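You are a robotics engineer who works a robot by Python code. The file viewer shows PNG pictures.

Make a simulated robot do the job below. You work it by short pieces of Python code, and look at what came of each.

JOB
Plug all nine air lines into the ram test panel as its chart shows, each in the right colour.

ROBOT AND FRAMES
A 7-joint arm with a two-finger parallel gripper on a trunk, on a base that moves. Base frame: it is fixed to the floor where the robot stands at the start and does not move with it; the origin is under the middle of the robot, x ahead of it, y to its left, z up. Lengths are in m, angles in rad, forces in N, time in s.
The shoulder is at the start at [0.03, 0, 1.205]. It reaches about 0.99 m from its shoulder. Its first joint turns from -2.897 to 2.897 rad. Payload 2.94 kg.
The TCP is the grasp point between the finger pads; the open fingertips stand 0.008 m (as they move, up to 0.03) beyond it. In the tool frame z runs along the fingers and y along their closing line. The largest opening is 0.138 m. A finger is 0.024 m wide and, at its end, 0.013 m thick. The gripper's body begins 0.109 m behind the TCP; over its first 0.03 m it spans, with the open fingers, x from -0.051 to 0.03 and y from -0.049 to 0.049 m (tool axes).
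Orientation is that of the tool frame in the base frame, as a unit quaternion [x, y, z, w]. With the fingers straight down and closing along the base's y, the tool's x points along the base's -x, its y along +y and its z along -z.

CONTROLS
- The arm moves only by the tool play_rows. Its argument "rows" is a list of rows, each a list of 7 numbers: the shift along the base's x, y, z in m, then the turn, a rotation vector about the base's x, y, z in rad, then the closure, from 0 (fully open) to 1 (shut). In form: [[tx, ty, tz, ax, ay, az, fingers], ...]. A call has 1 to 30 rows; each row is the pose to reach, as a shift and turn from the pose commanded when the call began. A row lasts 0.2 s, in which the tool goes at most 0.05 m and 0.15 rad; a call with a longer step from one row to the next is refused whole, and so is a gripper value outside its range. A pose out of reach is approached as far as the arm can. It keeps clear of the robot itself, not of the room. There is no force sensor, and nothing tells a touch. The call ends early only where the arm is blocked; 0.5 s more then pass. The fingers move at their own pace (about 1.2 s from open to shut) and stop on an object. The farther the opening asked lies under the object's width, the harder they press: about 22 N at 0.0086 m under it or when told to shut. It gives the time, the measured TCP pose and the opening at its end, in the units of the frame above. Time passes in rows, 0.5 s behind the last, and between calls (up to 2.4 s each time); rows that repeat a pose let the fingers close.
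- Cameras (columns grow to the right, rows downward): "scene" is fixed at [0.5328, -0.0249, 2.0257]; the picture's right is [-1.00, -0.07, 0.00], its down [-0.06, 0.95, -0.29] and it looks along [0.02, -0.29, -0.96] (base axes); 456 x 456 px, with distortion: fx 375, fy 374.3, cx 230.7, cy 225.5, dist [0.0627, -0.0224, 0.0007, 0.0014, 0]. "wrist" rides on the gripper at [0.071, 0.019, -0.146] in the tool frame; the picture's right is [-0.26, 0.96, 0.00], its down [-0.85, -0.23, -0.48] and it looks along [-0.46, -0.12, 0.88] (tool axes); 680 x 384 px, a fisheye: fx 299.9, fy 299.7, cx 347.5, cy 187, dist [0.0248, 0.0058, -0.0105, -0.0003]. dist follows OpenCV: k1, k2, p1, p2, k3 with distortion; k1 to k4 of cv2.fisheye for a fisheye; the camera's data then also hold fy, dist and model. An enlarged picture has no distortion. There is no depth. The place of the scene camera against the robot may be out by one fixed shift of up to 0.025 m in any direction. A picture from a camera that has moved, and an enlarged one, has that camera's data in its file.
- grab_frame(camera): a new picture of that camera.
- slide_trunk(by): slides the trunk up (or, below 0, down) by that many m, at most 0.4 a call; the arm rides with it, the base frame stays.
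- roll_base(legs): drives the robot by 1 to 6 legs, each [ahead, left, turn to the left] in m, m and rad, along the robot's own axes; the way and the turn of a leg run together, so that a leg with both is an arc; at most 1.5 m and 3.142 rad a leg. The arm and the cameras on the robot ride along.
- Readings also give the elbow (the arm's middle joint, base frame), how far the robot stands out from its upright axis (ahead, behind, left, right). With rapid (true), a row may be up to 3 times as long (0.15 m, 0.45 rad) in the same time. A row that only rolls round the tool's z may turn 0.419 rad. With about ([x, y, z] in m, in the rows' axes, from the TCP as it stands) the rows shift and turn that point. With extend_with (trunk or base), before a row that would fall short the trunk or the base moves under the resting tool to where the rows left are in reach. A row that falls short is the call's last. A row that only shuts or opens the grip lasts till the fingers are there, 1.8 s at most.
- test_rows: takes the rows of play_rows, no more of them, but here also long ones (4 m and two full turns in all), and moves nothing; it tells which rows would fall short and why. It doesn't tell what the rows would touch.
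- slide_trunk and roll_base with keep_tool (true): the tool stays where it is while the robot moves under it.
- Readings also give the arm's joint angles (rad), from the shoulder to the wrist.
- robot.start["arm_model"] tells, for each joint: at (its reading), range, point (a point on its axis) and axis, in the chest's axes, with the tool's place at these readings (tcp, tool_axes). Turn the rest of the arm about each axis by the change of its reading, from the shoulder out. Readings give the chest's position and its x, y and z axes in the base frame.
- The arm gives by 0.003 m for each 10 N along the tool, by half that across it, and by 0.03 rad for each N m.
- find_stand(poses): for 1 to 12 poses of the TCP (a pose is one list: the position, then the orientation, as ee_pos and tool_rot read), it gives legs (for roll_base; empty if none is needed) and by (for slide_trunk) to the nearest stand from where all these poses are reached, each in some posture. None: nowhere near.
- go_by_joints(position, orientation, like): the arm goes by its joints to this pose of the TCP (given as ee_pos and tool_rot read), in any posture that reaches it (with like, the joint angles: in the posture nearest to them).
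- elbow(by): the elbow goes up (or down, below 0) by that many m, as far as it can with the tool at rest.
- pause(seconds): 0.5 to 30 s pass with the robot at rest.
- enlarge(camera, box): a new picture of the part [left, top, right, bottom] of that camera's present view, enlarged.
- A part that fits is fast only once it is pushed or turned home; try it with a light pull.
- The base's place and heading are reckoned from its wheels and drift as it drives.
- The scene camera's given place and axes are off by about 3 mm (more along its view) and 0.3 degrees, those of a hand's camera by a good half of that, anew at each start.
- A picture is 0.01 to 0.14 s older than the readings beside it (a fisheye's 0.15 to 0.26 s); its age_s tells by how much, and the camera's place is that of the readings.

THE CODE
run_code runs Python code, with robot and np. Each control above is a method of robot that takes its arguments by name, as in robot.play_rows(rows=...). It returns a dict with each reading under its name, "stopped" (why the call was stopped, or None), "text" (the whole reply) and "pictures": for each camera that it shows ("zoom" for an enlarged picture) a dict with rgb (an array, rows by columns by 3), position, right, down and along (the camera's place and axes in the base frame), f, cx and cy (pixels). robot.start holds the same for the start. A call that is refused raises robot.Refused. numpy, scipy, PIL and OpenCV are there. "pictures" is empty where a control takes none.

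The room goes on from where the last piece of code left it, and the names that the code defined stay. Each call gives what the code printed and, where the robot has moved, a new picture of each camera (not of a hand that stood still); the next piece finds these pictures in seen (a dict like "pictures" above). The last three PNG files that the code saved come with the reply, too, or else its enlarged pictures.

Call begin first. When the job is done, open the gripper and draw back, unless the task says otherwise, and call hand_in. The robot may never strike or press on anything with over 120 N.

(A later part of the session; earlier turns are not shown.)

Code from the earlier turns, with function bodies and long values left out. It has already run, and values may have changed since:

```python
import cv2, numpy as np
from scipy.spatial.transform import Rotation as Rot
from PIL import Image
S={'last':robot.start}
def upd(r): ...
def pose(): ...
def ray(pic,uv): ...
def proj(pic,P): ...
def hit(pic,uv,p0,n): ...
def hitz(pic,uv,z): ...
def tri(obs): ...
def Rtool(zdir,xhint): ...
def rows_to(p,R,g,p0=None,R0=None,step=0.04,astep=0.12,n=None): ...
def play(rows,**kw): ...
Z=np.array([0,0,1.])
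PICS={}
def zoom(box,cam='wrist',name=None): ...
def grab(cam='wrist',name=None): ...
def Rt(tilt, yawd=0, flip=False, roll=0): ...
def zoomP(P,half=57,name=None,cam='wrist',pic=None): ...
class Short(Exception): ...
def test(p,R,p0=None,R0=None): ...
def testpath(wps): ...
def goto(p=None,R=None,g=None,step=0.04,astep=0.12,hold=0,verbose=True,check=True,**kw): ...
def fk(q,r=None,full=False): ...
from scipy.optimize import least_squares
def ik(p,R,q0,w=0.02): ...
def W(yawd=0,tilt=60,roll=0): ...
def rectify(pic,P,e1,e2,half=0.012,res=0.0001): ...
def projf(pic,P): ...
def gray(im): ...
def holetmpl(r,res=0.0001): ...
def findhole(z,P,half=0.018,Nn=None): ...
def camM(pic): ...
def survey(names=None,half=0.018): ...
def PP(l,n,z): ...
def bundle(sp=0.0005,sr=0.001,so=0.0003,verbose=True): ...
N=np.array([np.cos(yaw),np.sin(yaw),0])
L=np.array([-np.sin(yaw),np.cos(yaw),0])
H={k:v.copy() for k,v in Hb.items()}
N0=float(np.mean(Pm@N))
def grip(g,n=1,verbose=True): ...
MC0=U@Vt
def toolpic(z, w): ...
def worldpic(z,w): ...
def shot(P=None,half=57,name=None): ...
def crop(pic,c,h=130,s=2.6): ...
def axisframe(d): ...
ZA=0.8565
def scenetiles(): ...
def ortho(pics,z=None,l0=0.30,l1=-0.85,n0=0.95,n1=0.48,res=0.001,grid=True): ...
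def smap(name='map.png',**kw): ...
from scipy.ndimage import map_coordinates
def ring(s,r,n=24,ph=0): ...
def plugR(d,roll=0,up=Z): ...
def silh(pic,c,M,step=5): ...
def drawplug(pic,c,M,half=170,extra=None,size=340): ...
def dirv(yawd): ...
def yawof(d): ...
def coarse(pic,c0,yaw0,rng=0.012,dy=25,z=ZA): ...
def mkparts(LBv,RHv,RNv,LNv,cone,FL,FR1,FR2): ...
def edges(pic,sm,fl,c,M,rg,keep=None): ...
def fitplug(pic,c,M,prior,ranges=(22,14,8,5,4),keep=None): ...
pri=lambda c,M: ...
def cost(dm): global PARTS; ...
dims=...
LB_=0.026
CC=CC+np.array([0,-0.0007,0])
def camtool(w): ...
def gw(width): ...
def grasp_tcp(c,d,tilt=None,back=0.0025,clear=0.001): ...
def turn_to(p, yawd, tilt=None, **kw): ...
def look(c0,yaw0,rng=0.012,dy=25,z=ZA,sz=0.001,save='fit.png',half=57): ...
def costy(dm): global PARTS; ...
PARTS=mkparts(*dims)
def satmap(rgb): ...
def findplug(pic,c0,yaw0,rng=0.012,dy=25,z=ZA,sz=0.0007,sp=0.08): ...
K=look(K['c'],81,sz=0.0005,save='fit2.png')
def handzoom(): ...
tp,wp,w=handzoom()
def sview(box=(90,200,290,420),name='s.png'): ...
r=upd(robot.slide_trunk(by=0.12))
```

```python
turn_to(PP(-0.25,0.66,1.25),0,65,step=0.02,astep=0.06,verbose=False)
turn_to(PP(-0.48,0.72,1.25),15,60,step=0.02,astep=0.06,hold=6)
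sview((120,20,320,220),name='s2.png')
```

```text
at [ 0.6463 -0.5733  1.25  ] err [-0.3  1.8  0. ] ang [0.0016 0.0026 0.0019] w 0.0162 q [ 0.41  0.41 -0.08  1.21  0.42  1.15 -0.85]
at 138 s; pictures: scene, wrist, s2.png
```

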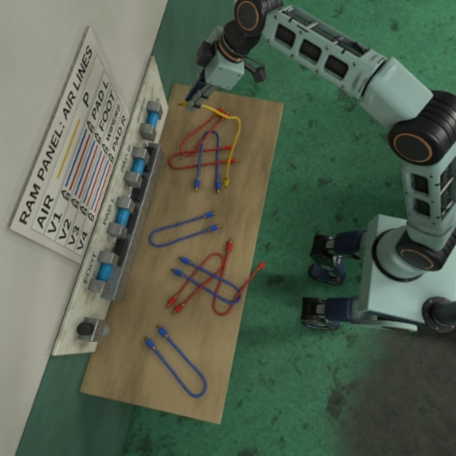

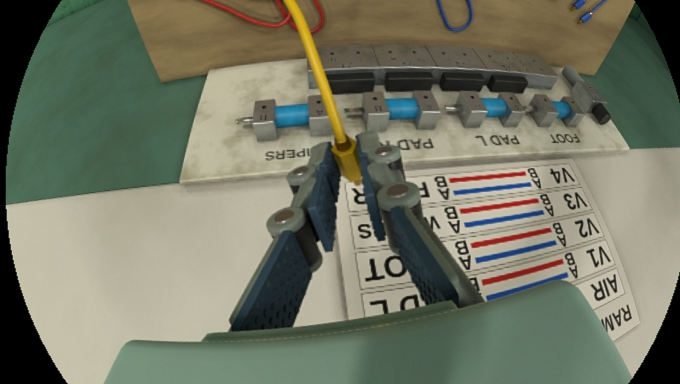

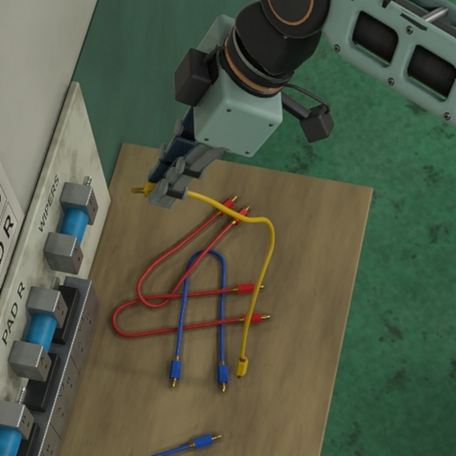

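```python
def modeledges(pic,c,M,step=0.0006):
    cam=M.T@(np.array(pic['position'])-c); Vh=PARTS[0]; out=[]
    fn=[np.array([0,np.cos((i+0.5)*np.pi/3),np.sin((i+0.5)*np.pi/3)]) for i in range(6)]
    vis=[(cam-Vh[i])@fn[i]>0.01*np.linalg.norm(cam) for i in range(6)]; vr=cam[0]<-LB_; vf=cam[0]>0
    E=[]
    for i in range(6):
        j=(i+1)%6
        if vis[i] or vis[i-1]: E.append((Vh[i],Vh[6+i]))
        if vis[i] or vf: E.append((Vh[i],Vh[j]))
        if vis[i] or vr: E.append((Vh[6+i],Vh[6+j]))
    V,nr,kk,hulls=silh(pic,c,M,step=4)
    for a,b in E:
        n=int(np.linalg.norm(b-a)/step); e=projf(pic,c+M@b)-projf(pic,c+M@a); e/=np.linalg.norm(e)
        for t in (np.arange(1,n)/n):
            P=a*(1-t)+b*t; p=projf(pic,c+M@P)
            if any(cv2.pointPolygonTest(hulls[m][0],(float(p[0]),float(p[1])),True)>-7 for m in (2,3)): continue
            out.append((P,np.array([e[1],-e[0]]),0))
    out+=[(V[i],nr[i],1) for i in range(len(V)) if kk[i]==1]
    return np.array([o[0] for o in out]),np.array([o[1] for o in out]),np.array([o[2] for o in out])
def fitedges(pic,c,M,prior,keep,ranges=(14,9,6,4,3)):
    fl=np.log(cv2.GaussianBlur(pic['rgb'].astype(np.float32),(0,0),1.2)+25); c=np.array(c,float); M=M.copy()
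    for rg in ranges:
        V,nr,kk=modeledges(pic,c,M); m=keep(c+V@M.T,kk); V,nr,kk=V[m],nr[m],kk[m]
        uv=projf(pic,c+V@M.T); ts=np.arange(-rg-1,rg+1.01,0.5); tn=np.c_[-nr[:,1],nr[:,0]]; col=0
        for o in (-2,0,2):
            pts=uv[:,None,:]+ts[None,:,None]*nr[:,None,:]+o*tn[:,None,:]
            col=col+np.stack([map_coordinates(fl[...,i],[pts[...,1],pts[...,0]],order=1,mode='nearest') for i in range(3)],-1)/3
        g=np.linalg.norm(col[:,4:]-col[:,:-4],axis=2); t2=ts[2:-2]
        j=np.argmax(g*np.exp(-0.5*(t2/(1.2*rg))**2),1); gm=g[np.arange(len(j)),j]; ok=gm>0.035; wt=np.clip(gm/0.12,0.3,1)
        tgt=uv+t2[j][:,None]*nr
        def f(x):
            c2=c+x[:3]; M2=M@Rot.from_rotvec(x[3:]).as_matrix()
            r=((projf(pic,c2+V[ok]@M2.T)-tgt[ok])*nr[ok]).sum(1); s=max(1.2,rg/5)
            return np.r_[np.sign(r)*np.sqrt(np.log1p((r/s)**2))*0.6*wt[ok],prior(c2,M2)]
        s=least_squares(f,np.zeros(6),x_scale=[1e-3]*3+[0.05]*3); c=c+s.x[:3]; M=M@Rot.from_rotvec(s.x[3:]).as_matrix()
    r=((projf(pic,c+V@M.T)-tgt)*nr).sum(1); inl=ok&(abs(r)<1.6)
    return c,M,dict(n=len(V),inl=int(inl.sum()),noz=(int((inl&(kk==1)).sum()),int((kk==1).sum())),q=round(float((inl*wt).sum()/len(V)),2)),(c+V@M.T,inl)
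def drawedges(pic,P,inl,box=(190,170,500,560),s=1.3):
    im=cv2.resize(np.ascontiguousarray(pic['rgb']),None,fx=s,fy=s,interpolation=cv2.INTER_CUBIC)
    for (u,v),k in zip(projf(pic,P),inl): cv2.circle(im,(int(round((u+.5)*s)),int(round((v+.5)*s))),1,(0,255,0) if k else (255,0,255),-1)
    return im[int(box[1]*s):int(box[3]*s),int(box[0]*s):int(box[2]*s)]
def inhand(tp,c0,M0,rolls=(0,),ranges=(14,9,6,4,3),sp=0.06):
    best=None
    for ro in rolls:
        def pri(c,M):
            mid=c-0.016*M[:,0]; dd=mid-(c0-0.016*M0[:,0])
            return np.array([mid[1]/0.0004,M[1,0]/0.02,dd@M0[:,0]/0.003,dd@M0[:,2]/0.0012,(M[:,0]@M0[:,2])/sp])
        keep=lambda P,kk:(kk==1)|(abs(P[:,1])<0.0066)
        o=fitedges(tp,c0,M0@Rot.from_rotvec([ro,0,0]).as_matrix(),pri,keep,ranges)
        if best is None or o[2]['q']>best[2]['q']: best=o
    return best
def tiltof(M): return float(np.degrees(np.arctan2(-M[0,0],M[2,0])))
ct=K['R'].T@(K['c']-K['p']-np.array([0.0005,0,-0.0025])); Mt=K['R'].T@K['M']; print(ct,tiltof(Mt)); ct[1]=0
ims=[]
for tp in (PICS['yh'],handzoom()[0]):
    c,M,info,(P,inl)=inhand(tp,ct,Mt); print(c,tiltof(M),M[1],info,'tip',c+0.014*M[:,0]); ims.append(drawedges(tp,P,inl))
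Image.fromarray(np.hstack(ims)).save('fit.png')
```

```text
[-0.0135 -0.0006  0.0321] 63.320643237411744
[-0.0128  0.0002  0.0296] 63.373594019043075 [-0.0021  0.9979  0.0654] {'n': 190, 'inl': 164, 'noz': (37, 38), 'q': 0.86} tip [-0.0253  0.0001  0.0359]
[-0.0128  0.0002  0.0299] 63.54491638621413 [0.0057 0.9969 0.0787] {'n': 191, 'inl': 171, 'noz': (36, 39), 'q': 0.9} tip [-0.0254  0.0003  0.0361]
at 140 s; pictures: fit.png
```

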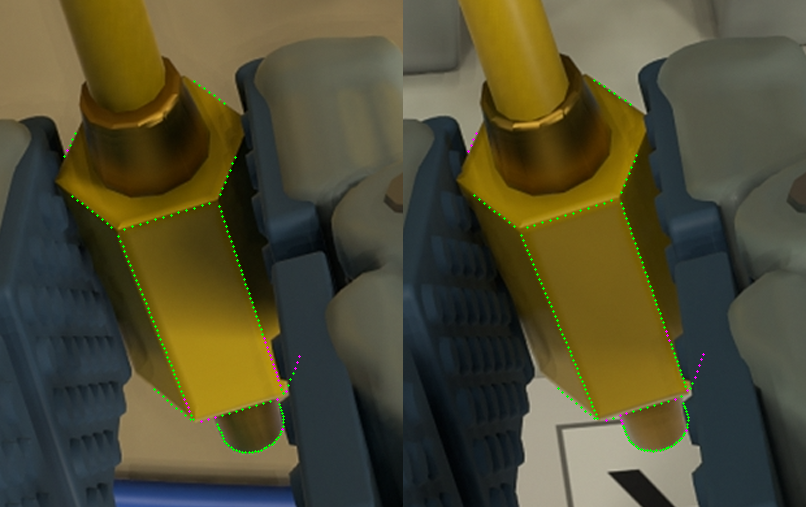

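```python
for n in H: H[n]=H[n]+N*(N0-H[n]@N)
def pnp(verbose=True,maxn=7,skip=()):
    w=grab(); wp=worldpic(w,w); obs=[]
    cand=[]
    for n,P in H.items():
        if n in skip or n in DONE: continue
        u,v=proj(wp,P); d=P-wp['position']; dist=np.linalg.norm(d)
        if 50<u<630 and 20<v<310 and dist<0.5 and d@N/dist>0.3: cand.append((dist,n))
    for _,n in sorted(cand):
        z=worldpic(zoomP(H[n],pic=w),w); Q,s_,r=findhole(z,H[n],0.011)
        if Q is not None and s_>0.93:
            d=Q-z['position']; obs.append((n,d/np.linalg.norm(d)))
        if len(obs)>=maxn: break
    C0=wp['position']
    def f(x):
        out=[]
        for n,d in obs:
            e=H[n]-(C0+x[:3]); e/=np.linalg.norm(e); out.append((e-Rot.from_rotvec(x[3:]).apply(d))/0.0003)
        return np.r_[np.ravel(out),x[:3]/0.001,x[3:]/0.003]
    s=least_squares(f,np.zeros(6),x_scale=1e-3); dR=Rot.from_rotvec(s.x[3:]).as_matrix()
    Rw=dR@camM(w)@MC0.T; pw=C0+s.x[:3]-Rw@CC
    if verbose: print('  pnp',[n for n,_ in obs],(s.x*1000).round(1),'cost',round(s.cost,1))
    return pw,Rw,w
DONE=set()
HAND={}
HAND['c']=c+0.002*(c-CC)/np.linalg.norm(c-CC); HAND['M']=M
def port_pose(name,gap):
    # tool pose that puts the plug's front face 'gap' before the port, axis along N
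    M=HAND['M']; R=W(0,tiltof(M)); ax=R.apply(M[:,0]); R=Rot.from_euler('z',-np.radians(yawof(ax)))*R
    return H[name]-gap*N-R.apply(HAND['c']),R
def lnz(v): return np.array([v@L,v@N,v[2]])
pP,RP=port_pose('P',0.024); tl=tiltof(M)
turn_to(PP(-0.15,0.72,1.25),0,tl,step=0.025,verbose=False)
turn_to(PP(0.06,0.76,1.22),0,tl,step=0.025,hold=3)
sview((70,220,270,420),name='s1.png')
r=upd(robot.slide_trunk(by=-0.12)); S['cp']=S['cp']-0.12*Z
sview((70,220,270,420),name='s2.png')
```

```text
at [ 0.7597 -0.0471  1.2218] err [-1.3 -1.3  1.8] ang [ 0.0052 -0.0019  0.0024] w 0.0162 q [-0.59  0.76 -0.03  0.69 -0.23  1.29  0.58]
at 150 s; pictures: scene, wrist, s1.png, s2.png
```

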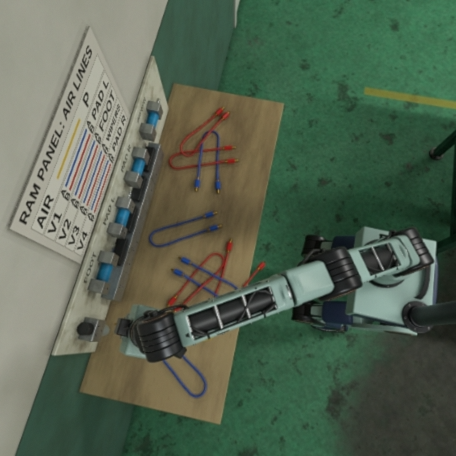

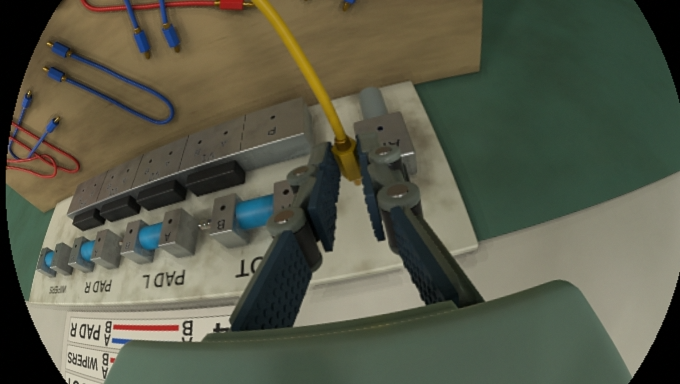

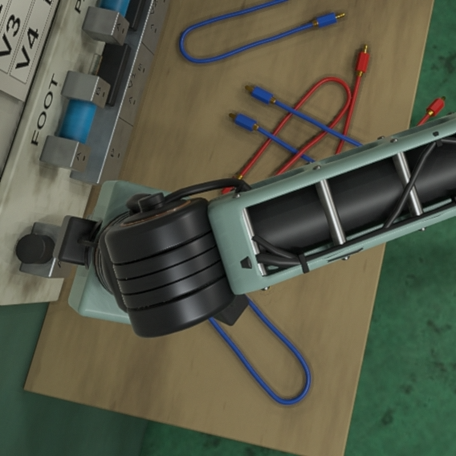

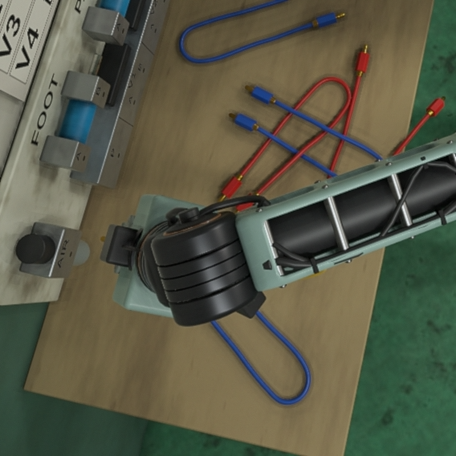

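```python
def state(name,verbose=True,fit=True,bias=0.002):
    pw,Rw,w=pnp(verbose,skip=(name,))
    z=zoom([293,100,407,214]); tp=toolpic(z,w); out=dict(pw=pw,Rw=Rw,tp=tp)
    if fit:
        c,M,info,(P,inl)=inhand(tp,HAND['c'],HAND['M']); c=c+bias*(c-CC)/np.linalg.norm(c-CC)
        out.update(P=P,inl=inl,info=info,shift=c-HAND['c'])
    else: c,M=HAND['c'],HAND['M']
    cw=pw+Rw@c; ax=Rw@M[:,0]; tip=cw+0.014*ax
    out.update(c=c,M=M,cw=cw,ax=ax,tip=tip)
    if verbose: print(f'  {name}: face-port',(lnz(cw-H[name])*1000).round(1),'tip-port',(lnz(tip-H[name])*1000).round(1),'yaw/pitch',round(yawof(ax),1),round(np.degrees(np.arcsin(ax[2])),1),'hand',(c*1000).round(1),round(tiltof(M),1),out.get('info'),'cmd-true',(lnz(S['cp']-pw)*1000).round(1))
    return out
def showstate(st,name,fn='fit.png',box=(170,130,520,680),s=1.0):
    tp=dict(st['tp']); im=np.ascontiguousarray(tp['rgb']).copy()
    a=np.linspace(0,2*np.pi,24,endpoint=False); ringw=H[name]+0.004*(np.cos(a)[:,None]*L+np.sin(a)[:,None]*Z)
    for u,v in projf(tp,(ringw-st['pw'])@st['Rw']): cv2.circle(im,(int(round(u)),int(round(v))),1,(0,255,255),-1)
    tp['rgb']=im; o=drawedges(tp,st['P'],st['inl'],box,s)
    if fn: Image.fromarray(o).save(fn)
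    return o
pP,RP=port_pose('P',0.05)
goto(pP+0.06*Z+0.03*L-0.01*N,RP,step=0.015,verbose=False)
goto(pP,RP,step=0.015,hold=1)
st=state('P'); HAND['c'],HAND['M']=st['c'],st['M']
goto(S['cp']+(H['P']-0.010*N-st['tip']),step=0.01,hold=2)
st=state('P'); showstate(st,'P')
```

```text
at [ 0.7745 -0.149   0.9253] err [ 0.3 -1.2  1.3] ang [ 0.0051 -0.0019 -0.0001] w 0.0162 q [-0.44  0.72 -0.04  1.28 -0.22  0.73  0.55]
  pnp ['AIR', 'V1B', 'V2A', 'V2B', 'V3A', 'V3B'] [ 0.4  0.1 -0.6 -0.   2.2 -0.4] cost 1.3
  P: face-port [ -1.  -48.    0.2] tip-port [ -1.  -34.    0.2] yaw/pitch -0.1 -0.2 hand [-13.8  -0.   32.1] 63.5 {'n': 190, 'inl': 176, 'noz': (35, 38), 'q': 0.93} cmd-true [ 1.  -1.7 -0.7]
at [ 0.7977 -0.152   0.9247] err [-0.4 -1.9  0.9] ang [ 0.0051 -0.0019 -0.0001] w 0.0162 q [-0.42  0.79 -0.03  1.16 -0.21  0.78  0.52]
  pnp ['AIR', 'V1B', 'V2A', 'V2B', 'V3A', 'V3B'] [ 0.8 -0.3 -1.6 -0.8  3.4 -0.2] cost 3.2
  P: face-port [  0.7 -25.2  -0.4] tip-port [  0.8 -11.2  -0.2] yaw/pitch 0.2 0.9 hand [-14.   -0.1  32.4] 64.6 {'n': 190, 'inl': 165, 'noz': (39, 39), 'q': 0.87} cmd-true [ 0.3 -0.2 -0.3]
at 156 s; pictures: scene, wrist, fit.png
```

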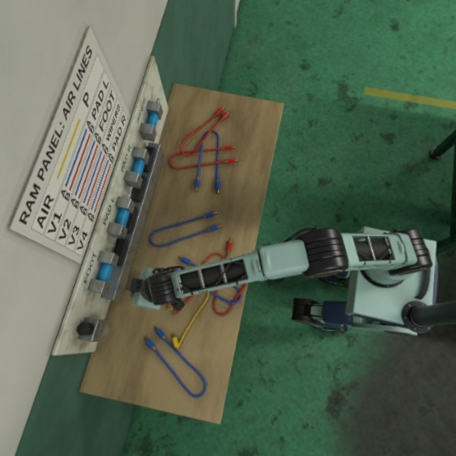

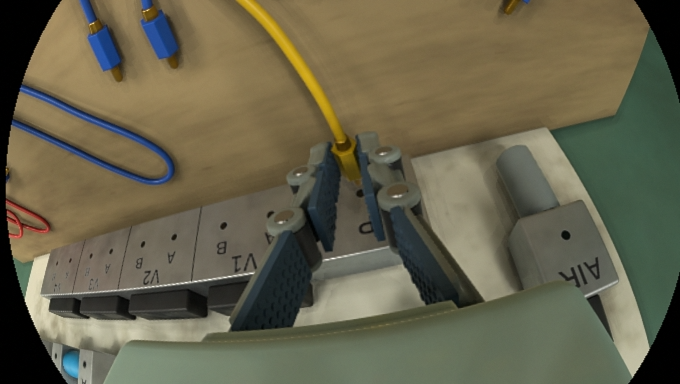

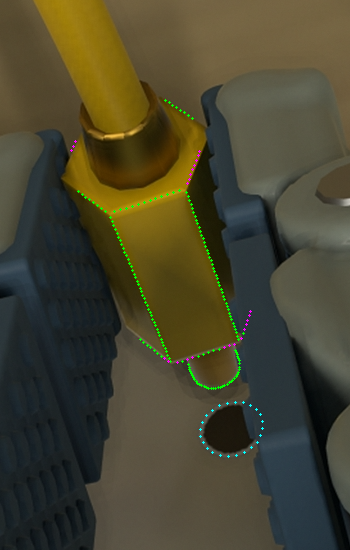

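```python
dims2=dims.copy(); dims2[1]=0.00808; PARTS=mkparts(*dims2)
HAND['c']=np.array([-0.0136,0,0.0318])
goto(S['cp']+(H['P']-0.002*N-st['tip']),step=0.005,hold=2)
st=state('P',bias=0); a=showstate(st,'P',None)
e=H['P']-st['tip']; e-=N*(e@N)
goto(S['cp']+e*0.8,hold=1,verbose=False)
goto(S['cp']+N*((H['P']-st['tip'])@N+0.005),step=0.002,hold=2)
st=state('P',bias=0); b=showstate(st,'P',None)
Image.fromarray(np.hstack([a,b])).save('fit.png')
```

```text
at [ 0.808  -0.1536  0.9254] err [ 0.9 -1.4  1.4] ang [ 0.0051 -0.0019 -0.0001] w 0.0162 q [-0.41  0.82 -0.03  1.1  -0.2   0.8   0.5 ]
  pnp ['AIR', 'V1A', 'V1B', 'V2A', 'V2B', 'V3A', 'V3B'] [ 0.4  0.2 -0.4 -0.6  2.9 -0.1] cost 1.7
  P: face-port [  0.3 -15.5   0.3] tip-port [ 0.3 -1.5  0.6] yaw/pitch 0.1 1.4 hand [-14.1  -0.   32.4] 65.1 {'n': 189, 'inl': 167, 'noz': (40, 40), 'q': 0.88} cmd-true [-0.1 -0.6 -0.7]
at [ 0.812  -0.1541  0.9245] err [-1.5 -0.7  1. ] ang [ 0.0059  0.002  -0.0021] w 0.0162 q [-0.41  0.84 -0.02  1.06 -0.2   0.82  0.49]
  pnp ['AIR', 'V1A', 'V1B', 'V2A', 'V2B', 'V3A'] [-0.2  0.5 -0.4 -1.4  2.5 -0.3] cost 1.2
  P: face-port [-0.2 -9.9 -0.5] tip-port [-0.3  4.1 -0.8] yaw/pitch -0.4 -1.3 hand [-13.5  -0.2  32.9] 62.5 {'n': 187, 'inl': 172, 'noz': (31, 36), 'q': 0.92} cmd-true [-0.  -0.1 -1.3]
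at 158 s; pictures: scene, wrist, fit.png
```

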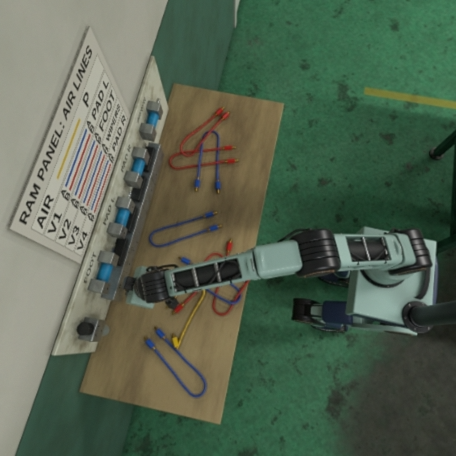

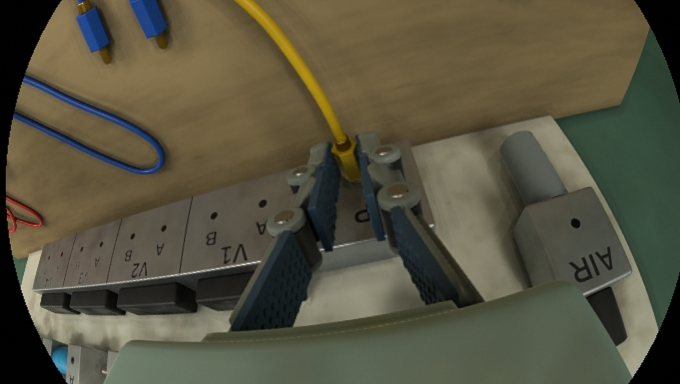

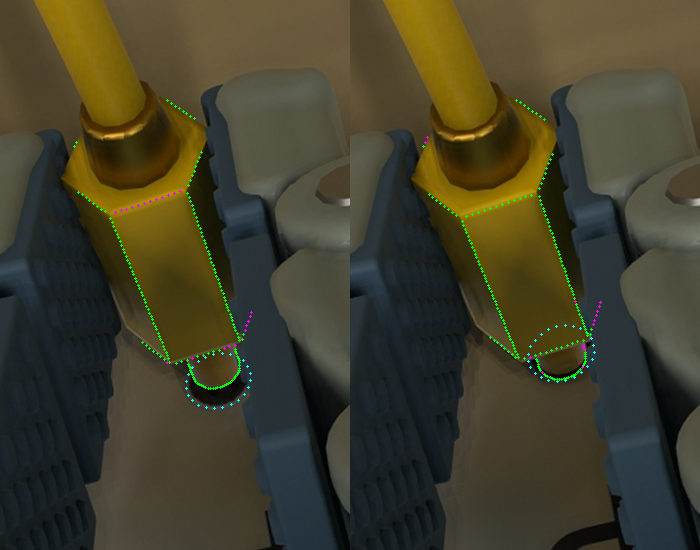

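```python
ims=[]
HAND['c'],HAND['M']=st['c'],st['M']
for stp in (0.005,0.004,0.003):
    goto(S['cp']+N*stp-0.0003*Z,step=0.002,hold=2,verbose=False)
    st=state('P',bias=0); ims.append(showstate(st,'P',None))
Image.fromarray(np.hstack(ims)).save('fit.png')
```

```text
pnp ['AIR', 'V1A', 'V1B', 'V2A', 'V2B', 'V3A'] [ 0.3  0.9 -0.2  1.4  2.   0. ] cost 1.5
  P: face-port [-0.2 -5.2 -0.3] tip-port [-0.2  8.8 -0.3] yaw/pitch -0.1 0.1 hand [-14.2  -0.1  33. ] 63.9 {'n': 186, 'inl': 151, 'noz': (10, 37), 'q': 0.81} cmd-true [-0.   0.8 -1.6]
  pnp ['AIR', 'V1A', 'V1B', 'V2A', 'V2B', 'V3A'] [ 1.3  0.3 -0.2 -0.3  1.4  1.7] cost 1.8
  P: face-port [-0.2 -3.5 -0.4] tip-port [-0.2 10.5 -0.5] yaw/pitch -0.1 -0.3 hand [-14.2  -0.1  33.2] 63.8 {'n': 187, 'inl': 149, 'noz': (11, 38), 'q': 0.78} cmd-true [-0.   3.1 -2.1]
  pnp ['AIR', 'V1A', 'V1B', 'V2A', 'V2B', 'V3A'] [ 0.9  1.6 -1.  -0.2  3.  -0.3] cost 3.7
  P: face-port [-0.2  0.4 -0.5] tip-port [-0.2 14.4 -0.5] yaw/pitch -0.1 -0.2 hand [-14.3  -0.1  33.3] 63.9 {'n': 187, 'inl': 151, 'noz': (10, 38), 'q': 0.8} cmd-true [-0.1  2.4 -2.3]
at 161 s; pictures: scene, wrist, fit.png
```

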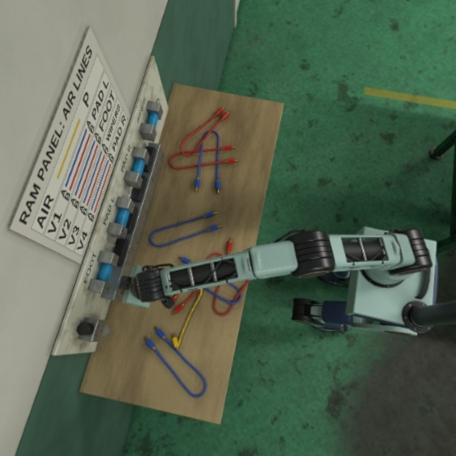

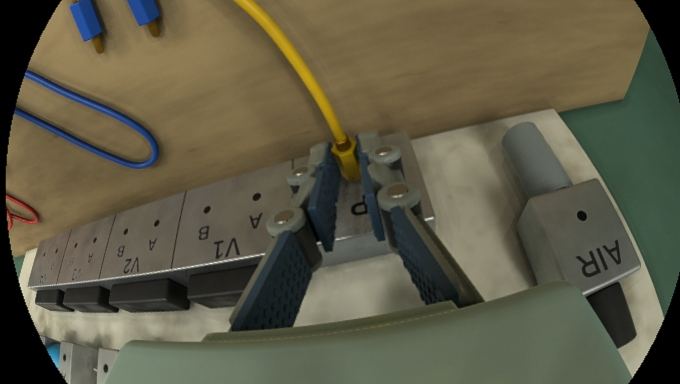

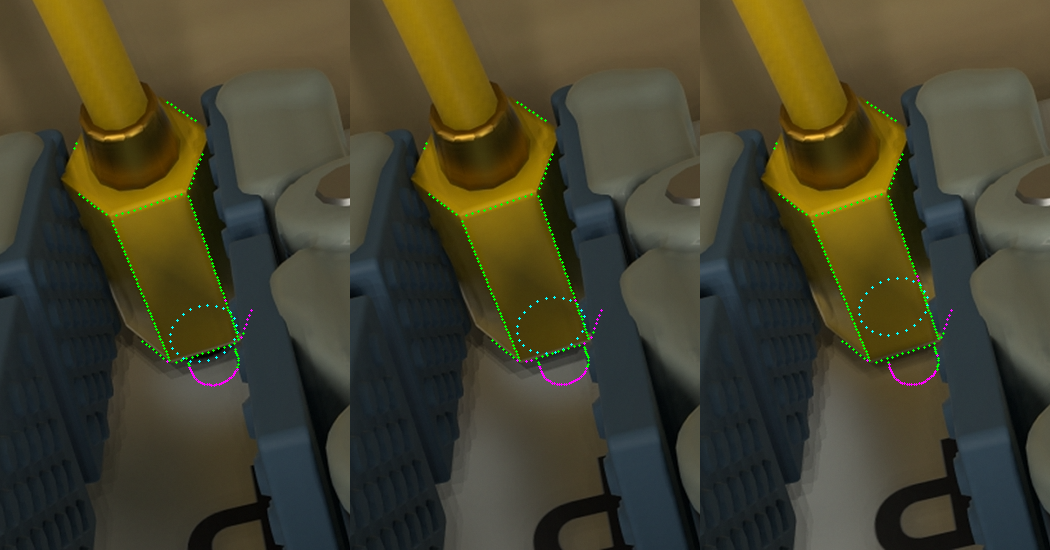

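```python
for stp in (0.0015,-0.0035,-0.002):
    goto(S['cp']+N*stp+(0.0006*Z if stp<0 else 0),step=0.002,hold=2,verbose=False)
    st=state('P',bias=0)
```

```text
pnp ['AIR', 'V1A', 'V1B', 'V2A', 'V2B', 'V3A'] [ 1.   1.6 -1.1 -0.1  2.4 -0.1] cost 3.0
  P: face-port [-0.2  0.7 -0.5] tip-port [-0.2 14.7 -0.5] yaw/pitch -0.1 -0.1 hand [-14.3  -0.1  33.3] 63.9 {'n': 188, 'inl': 152, 'noz': (11, 38), 'q': 0.81} cmd-true [-0.   3.6 -2.3]
  pnp ['AIR', 'V1A', 'V1B', 'V2A', 'V2B', 'V3A'] [ 0.1 -0.8 -0.3  0.5  2.4 -0.4] cost 1.5
  P: face-port [-0.2  0.6 -0.5] tip-port [-0.2 14.6 -0.5] yaw/pitch -0.1 -0.1 hand [-14.3  -0.1  33.3] 63.9 {'n': 188, 'inl': 152, 'noz': (10, 38), 'q': 0.81} cmd-true [-0.   0.1 -1.6]
  pnp ['AIR', 'V1A', 'V1B', 'V2A', 'V2B', 'V3A'] [ 1.  -1.3 -1.   0.7  1.5  1. ] cost 2.3
  P: face-port [-0.1  0.7 -0.6] tip-port [-0.1 14.7 -0.5] yaw/pitch -0.0 0.1 hand [-14.3  -0.1  33.3] 63.9 {'n': 187, 'inl': 152, 'noz': (11, 38), 'q': 0.81} cmd-true [-0.  -1.8 -0.9]
at 164 s; pictures: scene, wrist, 551_zoom.png, 552_zoom.png, 553_zoom.png
```

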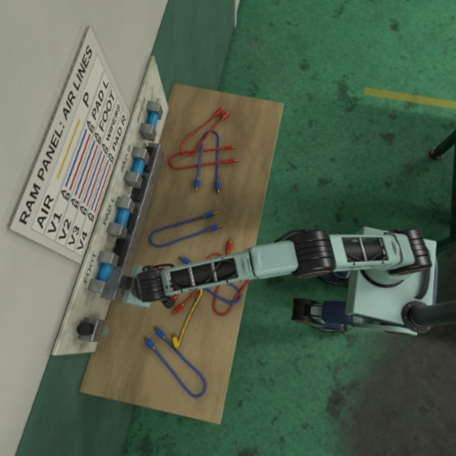

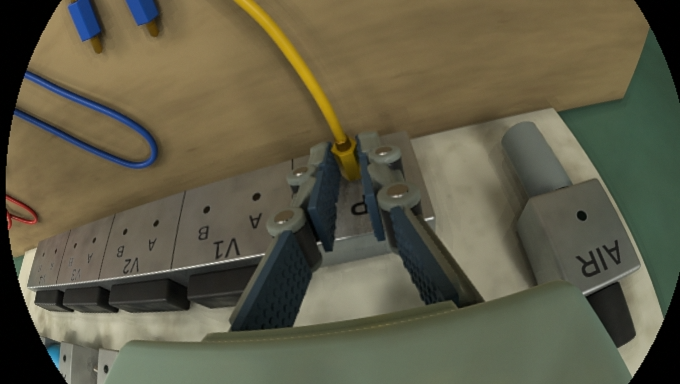

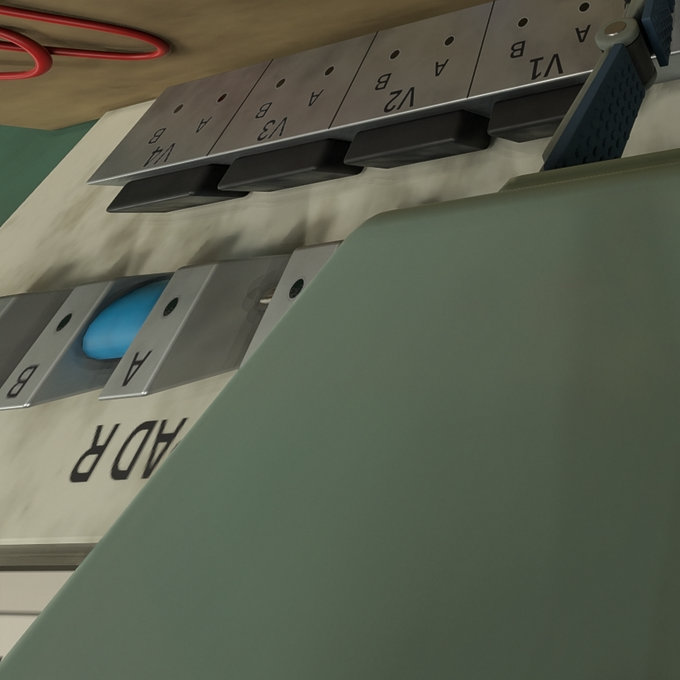

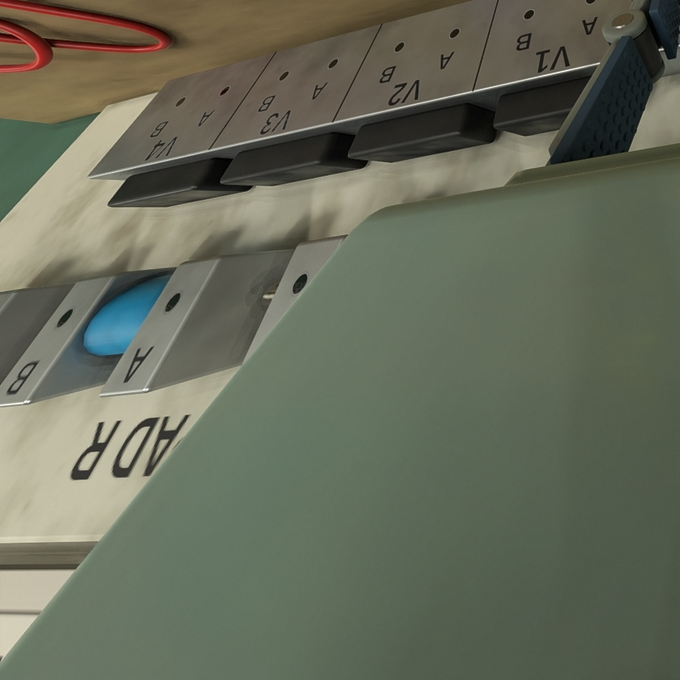

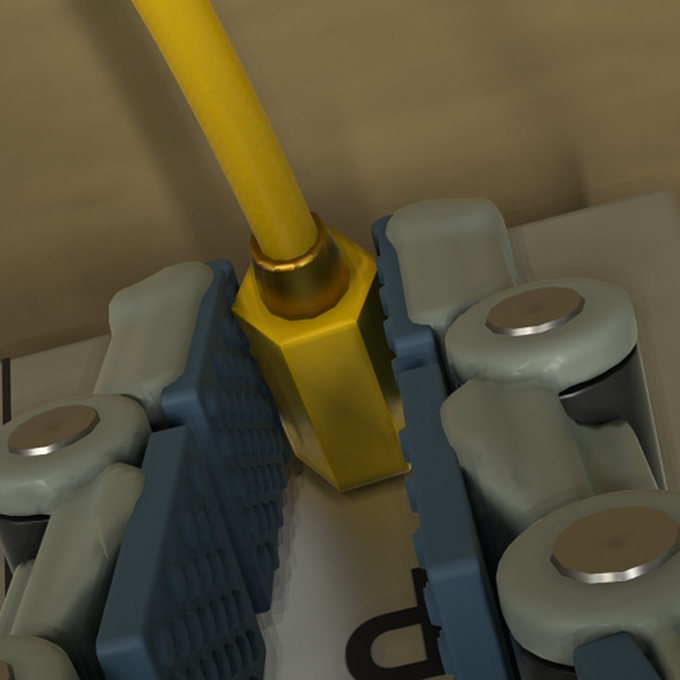

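```python
def release(name):
    grip(gw(0.027),2,verbose=False)
    goto(S['cp']+0.02*Z-0.008*N,step=0.01,verbose=False)
    goto(S['cp']+0.05*Z-0.04*N,step=0.02,verbose=False)
    DONE.add(name)
goto(S['cp']+0.0018*N,hold=1,verbose=False)
release('P'); S['tilt']=63.5;S['yaw']=0
turn_to(PP(-0.05,0.70,1.08),0,75,verbose=False)
turn_to(PP(-0.45,0.55,1.12),0,80,verbose=False)
im=smap(name=None); Image.fromarray(im[:,:700]).save('map.png')
```

```text
at 172 s; pictures: scene, wrist, map.png
```

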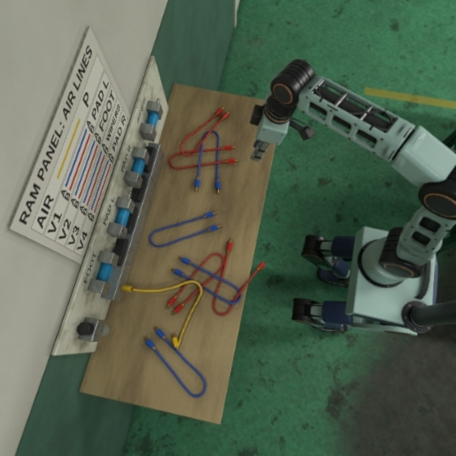

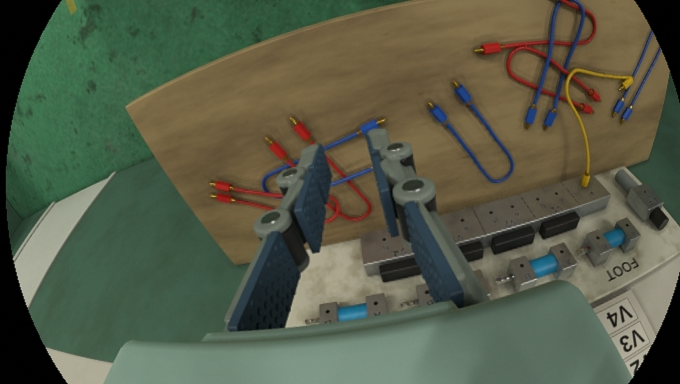

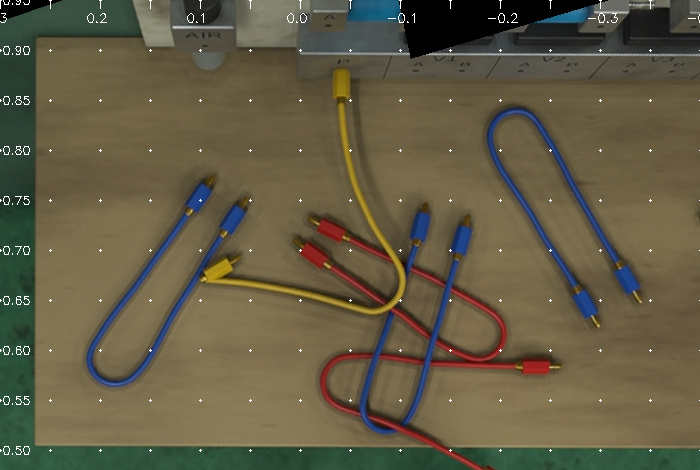

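```python
cy=PP(0.08,0.68,0.865)
turn_to(PP(-0.05,0.68,1.05),0,75,verbose=False)
turn_to(cy+0.10*Z+0.03*N,-20,70,hold=2); shot(cy,65,'y2')
turn_to(cy+0.10*Z-0.03*L+0.01*N,-100,75,hold=2); shot(cy,65,'y3')
```

```text
at [ 0.7154 -0.0224  0.9652] err [ 1.2 -3.3  0.2] ang [ 0.0027 -0.0036  0.0027] w 0.0268 q [-0.69  0.81 -0.06  0.97 -0.27  1.18  1.07]
Traceback (most recent call last):
  File "code40", line 5, in <module>
    turn_to(cy+0.10*Z-0.03*L+0.01*N,-100,75,hold=2); shot(cy,65,'y3')
    ~~~~~~~^^^^^^^^^^^^^^^^^^^^^^^^^^^^^^^^^^^^^^^^
  File "code24", line 20, in turn_to
    r=goto(p0+(p-p0)*i/k,W(yy,tt),hold=hold if i==k else 0,verbose=vb and i==k,**kw); S['yaw']=yy; S['tilt']=tt
  File "code9", line 18, in goto
    if 'every row is in reach' not in t: raise Short('test: '+t)
                                         ^^^^^^^^^^^^^^^^^^^^^^^
Short: test: would fall short: row 1 (row 1: the arm is stretched; short by 0.01 m and 0.419 rad; the last pose is in reach with the trunk moved by 0.1 m; with extend_with the robot looks for a place from which the rows are in reach)
at 176 s; pictures: scene, wrist, 574_zoom.png
```

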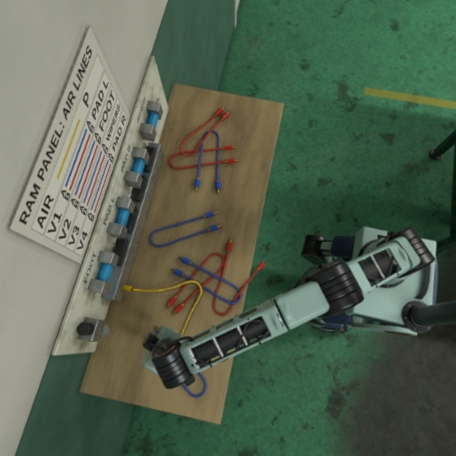

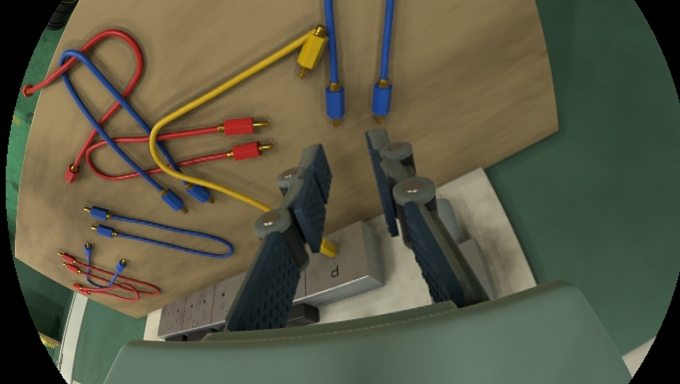

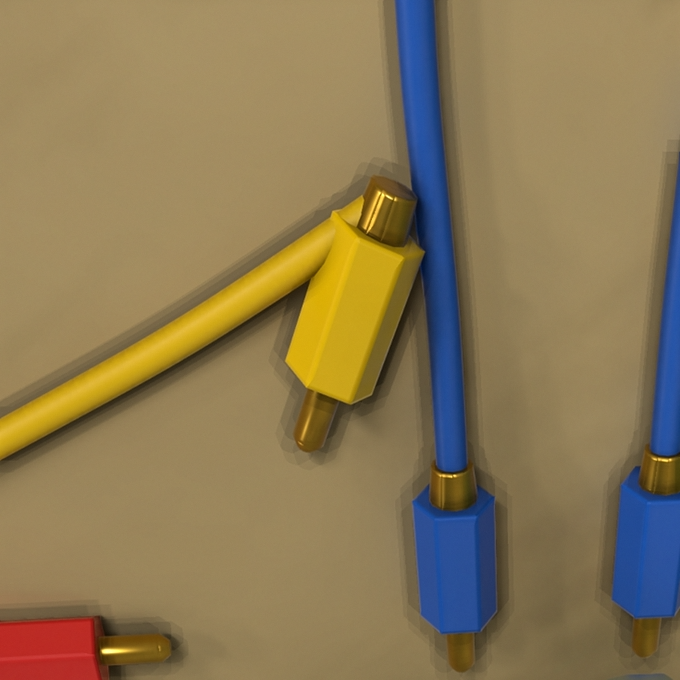

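```python
print(S['yaw'],S['tilt'])
turn_to(cy+0.10*Z+0.02*L+0.0*N,45,70,hold=2); shot(cy,65,'y3')
y2=PICS['y2']
```

```text
-20.0 70.0
at [0.6884 0.0046 0.9668] err [ 1.1 -0.3  1.8] ang [0.0043 0.0025 0.0056] w 0.0268 q [-0.35  0.66  0.36  1.26 -0.18  0.91 -0.12]
at 179 s; pictures: scene, wrist, 580_zoom.png
```

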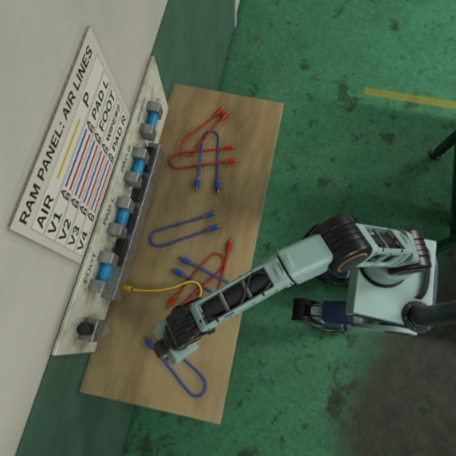

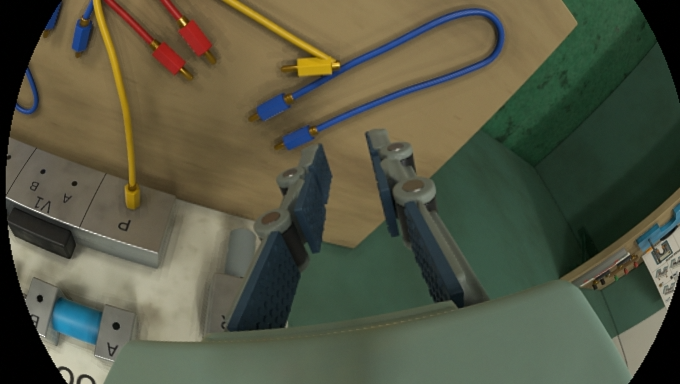

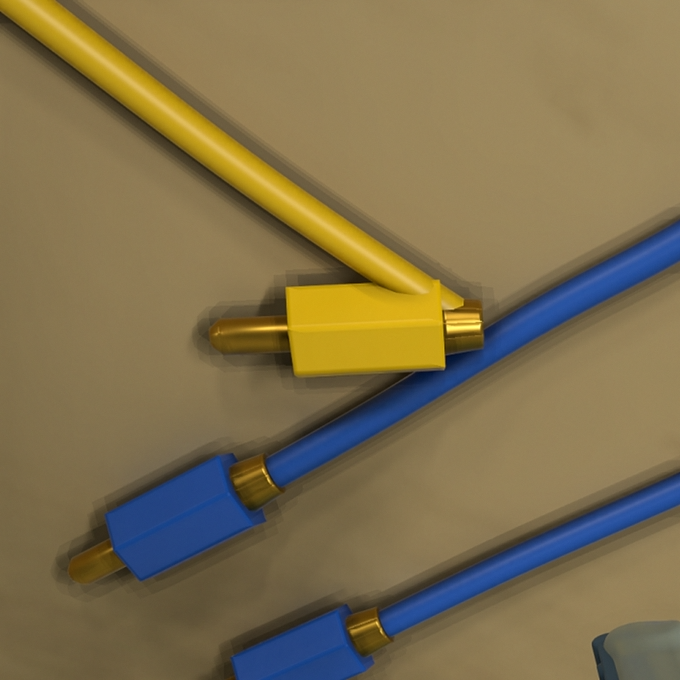

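```python
y3=PICS['y3']
T,r1=tri([(y2,(305,449)),(y3,(210,334))]); F,r2=tri([(y2,(391,188)),(y3,(483,325))]); print(lnz(T),r1,lnz(F),r2,np.linalg.norm(T-F))
d=(T-F)/np.linalg.norm(T-F); print(yawof(d),np.degrees(np.arcsin(d[2])))
ims=[]
for m in (y2,y3):
    best=None
    for ro in np.radians([-20,0,20]):
        o=fitedges(m,T-0.014*d,plugR(d,ro),lambda c,M:np.r_[(c+0.014*M[:,0]-T)/0.001,(M[:,0]-d)/0.04],lambda P,kk:np.ones(len(P),bool))
        if best is None or o[2]['q']>best[2]['q']: best=o
    c,M,info,(P,inl)=best; print(lnz(c),yawof(M[:,0]),np.degrees(np.arcsin(M[2,:2])),info); ims.append(drawedges(m,P,inl,(180,150,520,490),1))
im=ortho([y2],l0=0.14,l1=0.02,n0=0.76,n1=0.63,res=0.13/340,grid=False)[:340]
Image.fromarray(np.hstack(ims+[im])).save('fit.png')
print(lnz(hitz(y2,(452,500),ZA)),lnz(hitz(y2,(428,200),0.853)),lnz(hitz(y2,(150,362),0.858)),lnz(hitz(y3,(200,148),0.858)))
```

```text
[0.0563 0.6919 0.8574] [0.0009 0.0009] [0.0961 0.6667 0.8598] [0.0006 0.0006] 0.047188988169878716
-57.69166603902163 -2.9496709240841823
[0.0679 0.6855 0.8572] -58.451452703721785 [0.6478 0.0074] {'n': 302, 'inl': 242, 'noz': (47, 55), 'q': 0.78}
[0.0687 0.6843 0.8569] -57.991759689117465 [-0.7031 -0.1767] {'n': 290, 'inl': 246, 'noz': (72, 72), 'q': 0.85}
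[0.0714 0.7179 0.8565] [0.0987 0.674  0.853 ] [0.0454 0.6649 0.858 ] [0.0444 0.6638 0.858 ]
at 179 s; pictures: fit.png
```

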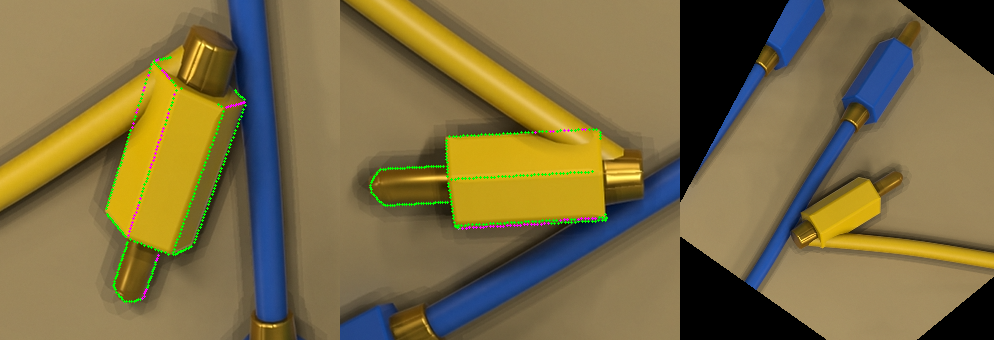

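```python
def look2(c0,yaw0,pitch0=0,sc=0.003,half=57,save='fit.png',rolls=(-20,0,20),sz=0.001):
    w=grab(); zp=worldpic(zoomP(np.array(c0)-0.008*dirv(yaw0),half,pic=w),w); p,R=camtool(w)
    scr,c1,yw=coarse(zp,c0,yaw0,sc*2,12,c0[2]); d=dirv(yw)*np.cos(np.radians(pitch0))+Z*np.sin(np.radians(pitch0)); best=None
    for ro in np.radians(rolls):
        o=fitedges(zp,c1,plugR(d,ro),lambda c,M:np.r_[(c-c1)/np.array([sc,sc,sz]),(M[:,0]-d)/0.08],lambda P,kk:np.ones(len(P),bool))
        if best is None or o[2]['q']>best[2]['q']: best=o
    c,M,info,(P,inl)=best
    print('plug',lnz(c),'yaw',round(yawof(M[:,0]),1),'pitch/roll',np.degrees(np.arcsin(M[2,:2])).round(1),info,round(scr,2))
    if save: Image.fromarray(drawedges(zp,P,inl,(60,60,620,620),0.8)).save(save)
    return dict(c=c,M=M,p=p,R=R,info=info,pic=zp,yaw=yaw0+(yawof(M[:,0])-yaw0+180)%360-180)
c0=PP(0.0683,0.685,0.857); d=dirv(-58.2)
def nozzle_tcp(c,d): p=c+0.0138*d; p[2]=0.880; return p
turn_to(nozzle_tcp(c0,d)+0.06*Z,-58.2,90,g=gw(0.015),verbose=False)
turn_to(nozzle_tcp(c0,d)+0.025*Z,-58.2,90,hold=2)
K=look2(c0,-58.2)
goto(S['cp']+nozzle_tcp(K['c'],dirv(K['yaw']))-K['p'],step=0.008,hold=2)
tp,wp,w=handzoom(); Image.fromarray(tp['rgb']).save('a.png')
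```

```text
at [ 0.6941 -0.0409  0.9081] err [ 0.7 -1.1  3.1] ang [ 0.0044 -0.0005  0.0025] w 0.0147 q [-0.56  0.95 -0.05  0.82  0.04  1.36  1.52]
plug [0.0684 0.6863 0.858 ] yaw -58.3 pitch/roll [ 1.1 -0.9] {'n': 331, 'inl': 286, 'noz': (84, 89), 'q': 0.85} 0.8
at [ 0.6939 -0.0409  0.8799] err [ 1.  -0.8  2.5] ang [ 0.0067 -0.0044  0.0042] w 0.0147 q [-0.56  0.96 -0.05  0.88  0.05  1.29  1.52]
at 185 s; pictures: scene, wrist, fit.png, a.png
```

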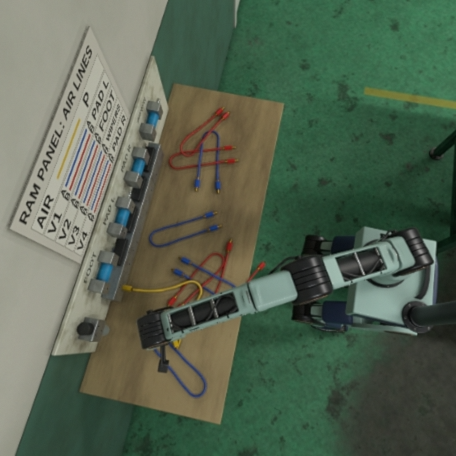

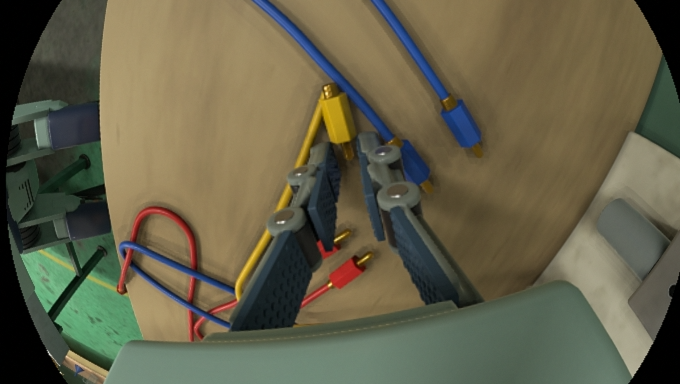

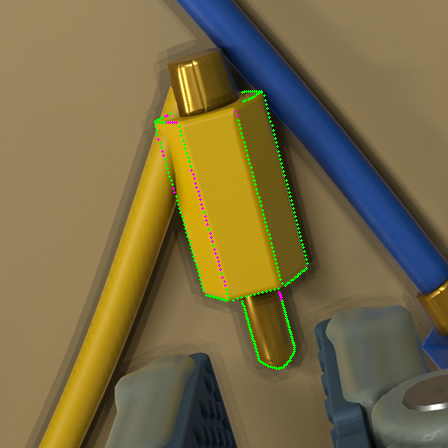

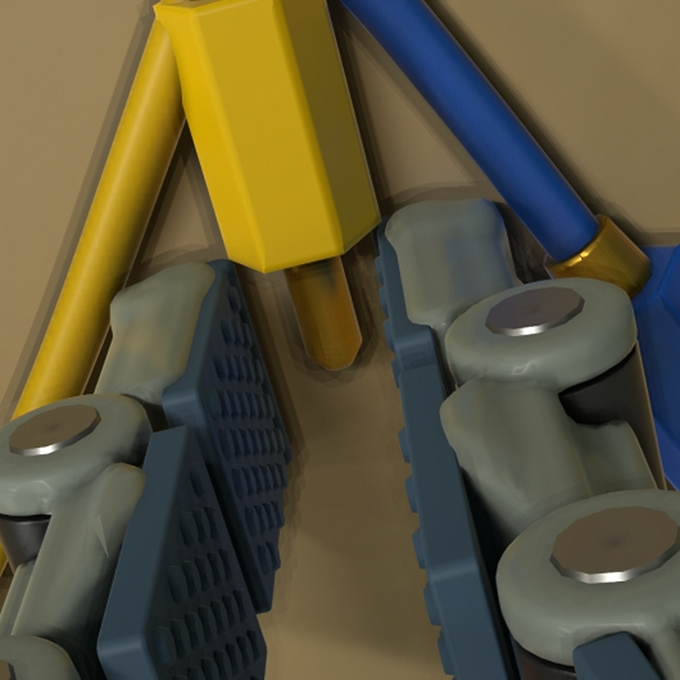

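```python
grip(gw(0.006),1); grip(1.0,2)
goto(S['cp']+0.025*Z,step=0.008,hold=1,verbose=False)
J0=S['cp']-0.045*dirv(S['yaw']); J1=PP(0.06,0.635,J0[2]); y0=S['yaw']
def path(wps,g=None,hold=1):
    # wps: list of (p,R) each within one row's step of the previous
    for k in range(0,len(wps),28):
        part=wps[k:k+28]; p0,R0=S['cp'],S['cR']
        rows=[list(np.array(p)-p0)+list((R*R0.inv()).as_rotvec())+[S['g'] if g is None else g] for p,R in part]
        t=robot.test_rows(rows=[[float(v) for v in x] for x in rows])['text']
        if 'every row is in reach' not in t: raise Short(t)
        r=play(rows+([rows[-1]]*hold if k+28>=len(wps) else []))
        if r.get('stopped') or 'short' in r['text']:
            S['cp'],S['cR']=pose(); raise Short(r['text'])
        S['cp'],S['cR']=np.array(part[-1][0]),part[-1][1]
        if g is not None: S['g']=g
    return r
ims=[]
for a,b in ((0,0.5),(0.5,1)):
    wps=[]
    for t in np.linspace(a,b,15)[1:]:
        yy=y0+(75-y0)*t; wps.append((J0+(J1-J0)*t+0.045*dirv(yy),W(yy,90)))
    path(wps); S['yaw']=yy; ims.append(grab()['rgb'][:250,170:510])
Image.fromarray(np.hstack(ims)).save('a.png')
```

```text
width 0.006
width 0.006
at 194 s; pictures: scene, wrist, a.png
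```

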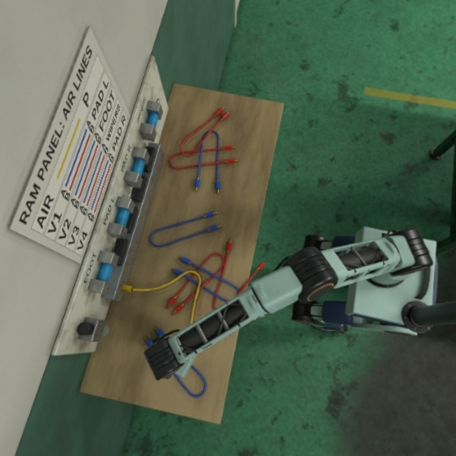

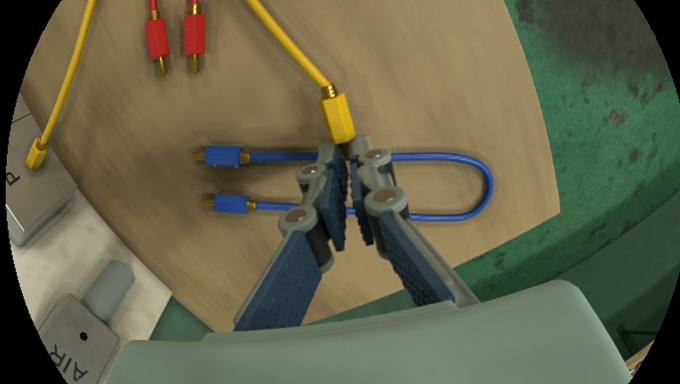

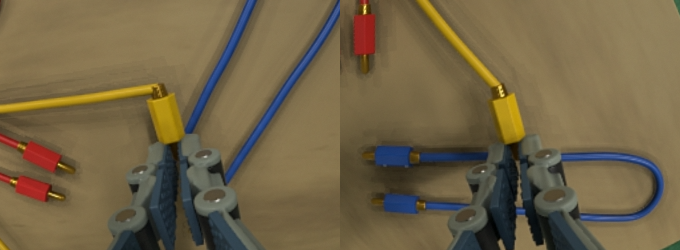

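```python
J2=PP(0.042,0.63,J0[2]); wps=[]
for t in np.linspace(0,1,11)[1:]:
    yy=75+(112-75)*t; wps.append((J1+(J2-J1)*t+0.045*dirv(yy),W(yy,90)))
path(wps); S['yaw']=yy; a=grab()['rgb'][:250,170:510]
goto(S['cp']-0.0235*Z,step=0.008,hold=1); grip(gw(0.018),2)
b=grab()['rgb'][:250,170:510]
goto(S['cp']+0.04*Z,step=0.01,hold=1,g=gw(0.018)); c=grab()['rgb'][:250,170:510]
Image.fromarray(np.hstack([a,b,c])).save('a.png')
```

```text
at [ 0.6211 -0.0021  0.8812] err [ 2.3 -0.1  2.3] ang [-0.     -0.      0.0031] w 0.006 q [-0.38  0.83  0.47  1.21 -0.37  1.18 -1.12]
width 0.0181
at [ 0.6217 -0.0042  0.9196] err [ 2.9 -2.2  0.7] ang [-0.     -0.      0.0031] w 0.0181 q [-0.37  0.8   0.48  1.15 -0.35  1.27 -1.14]
at 200 s; pictures: scene, wrist, a.png
```

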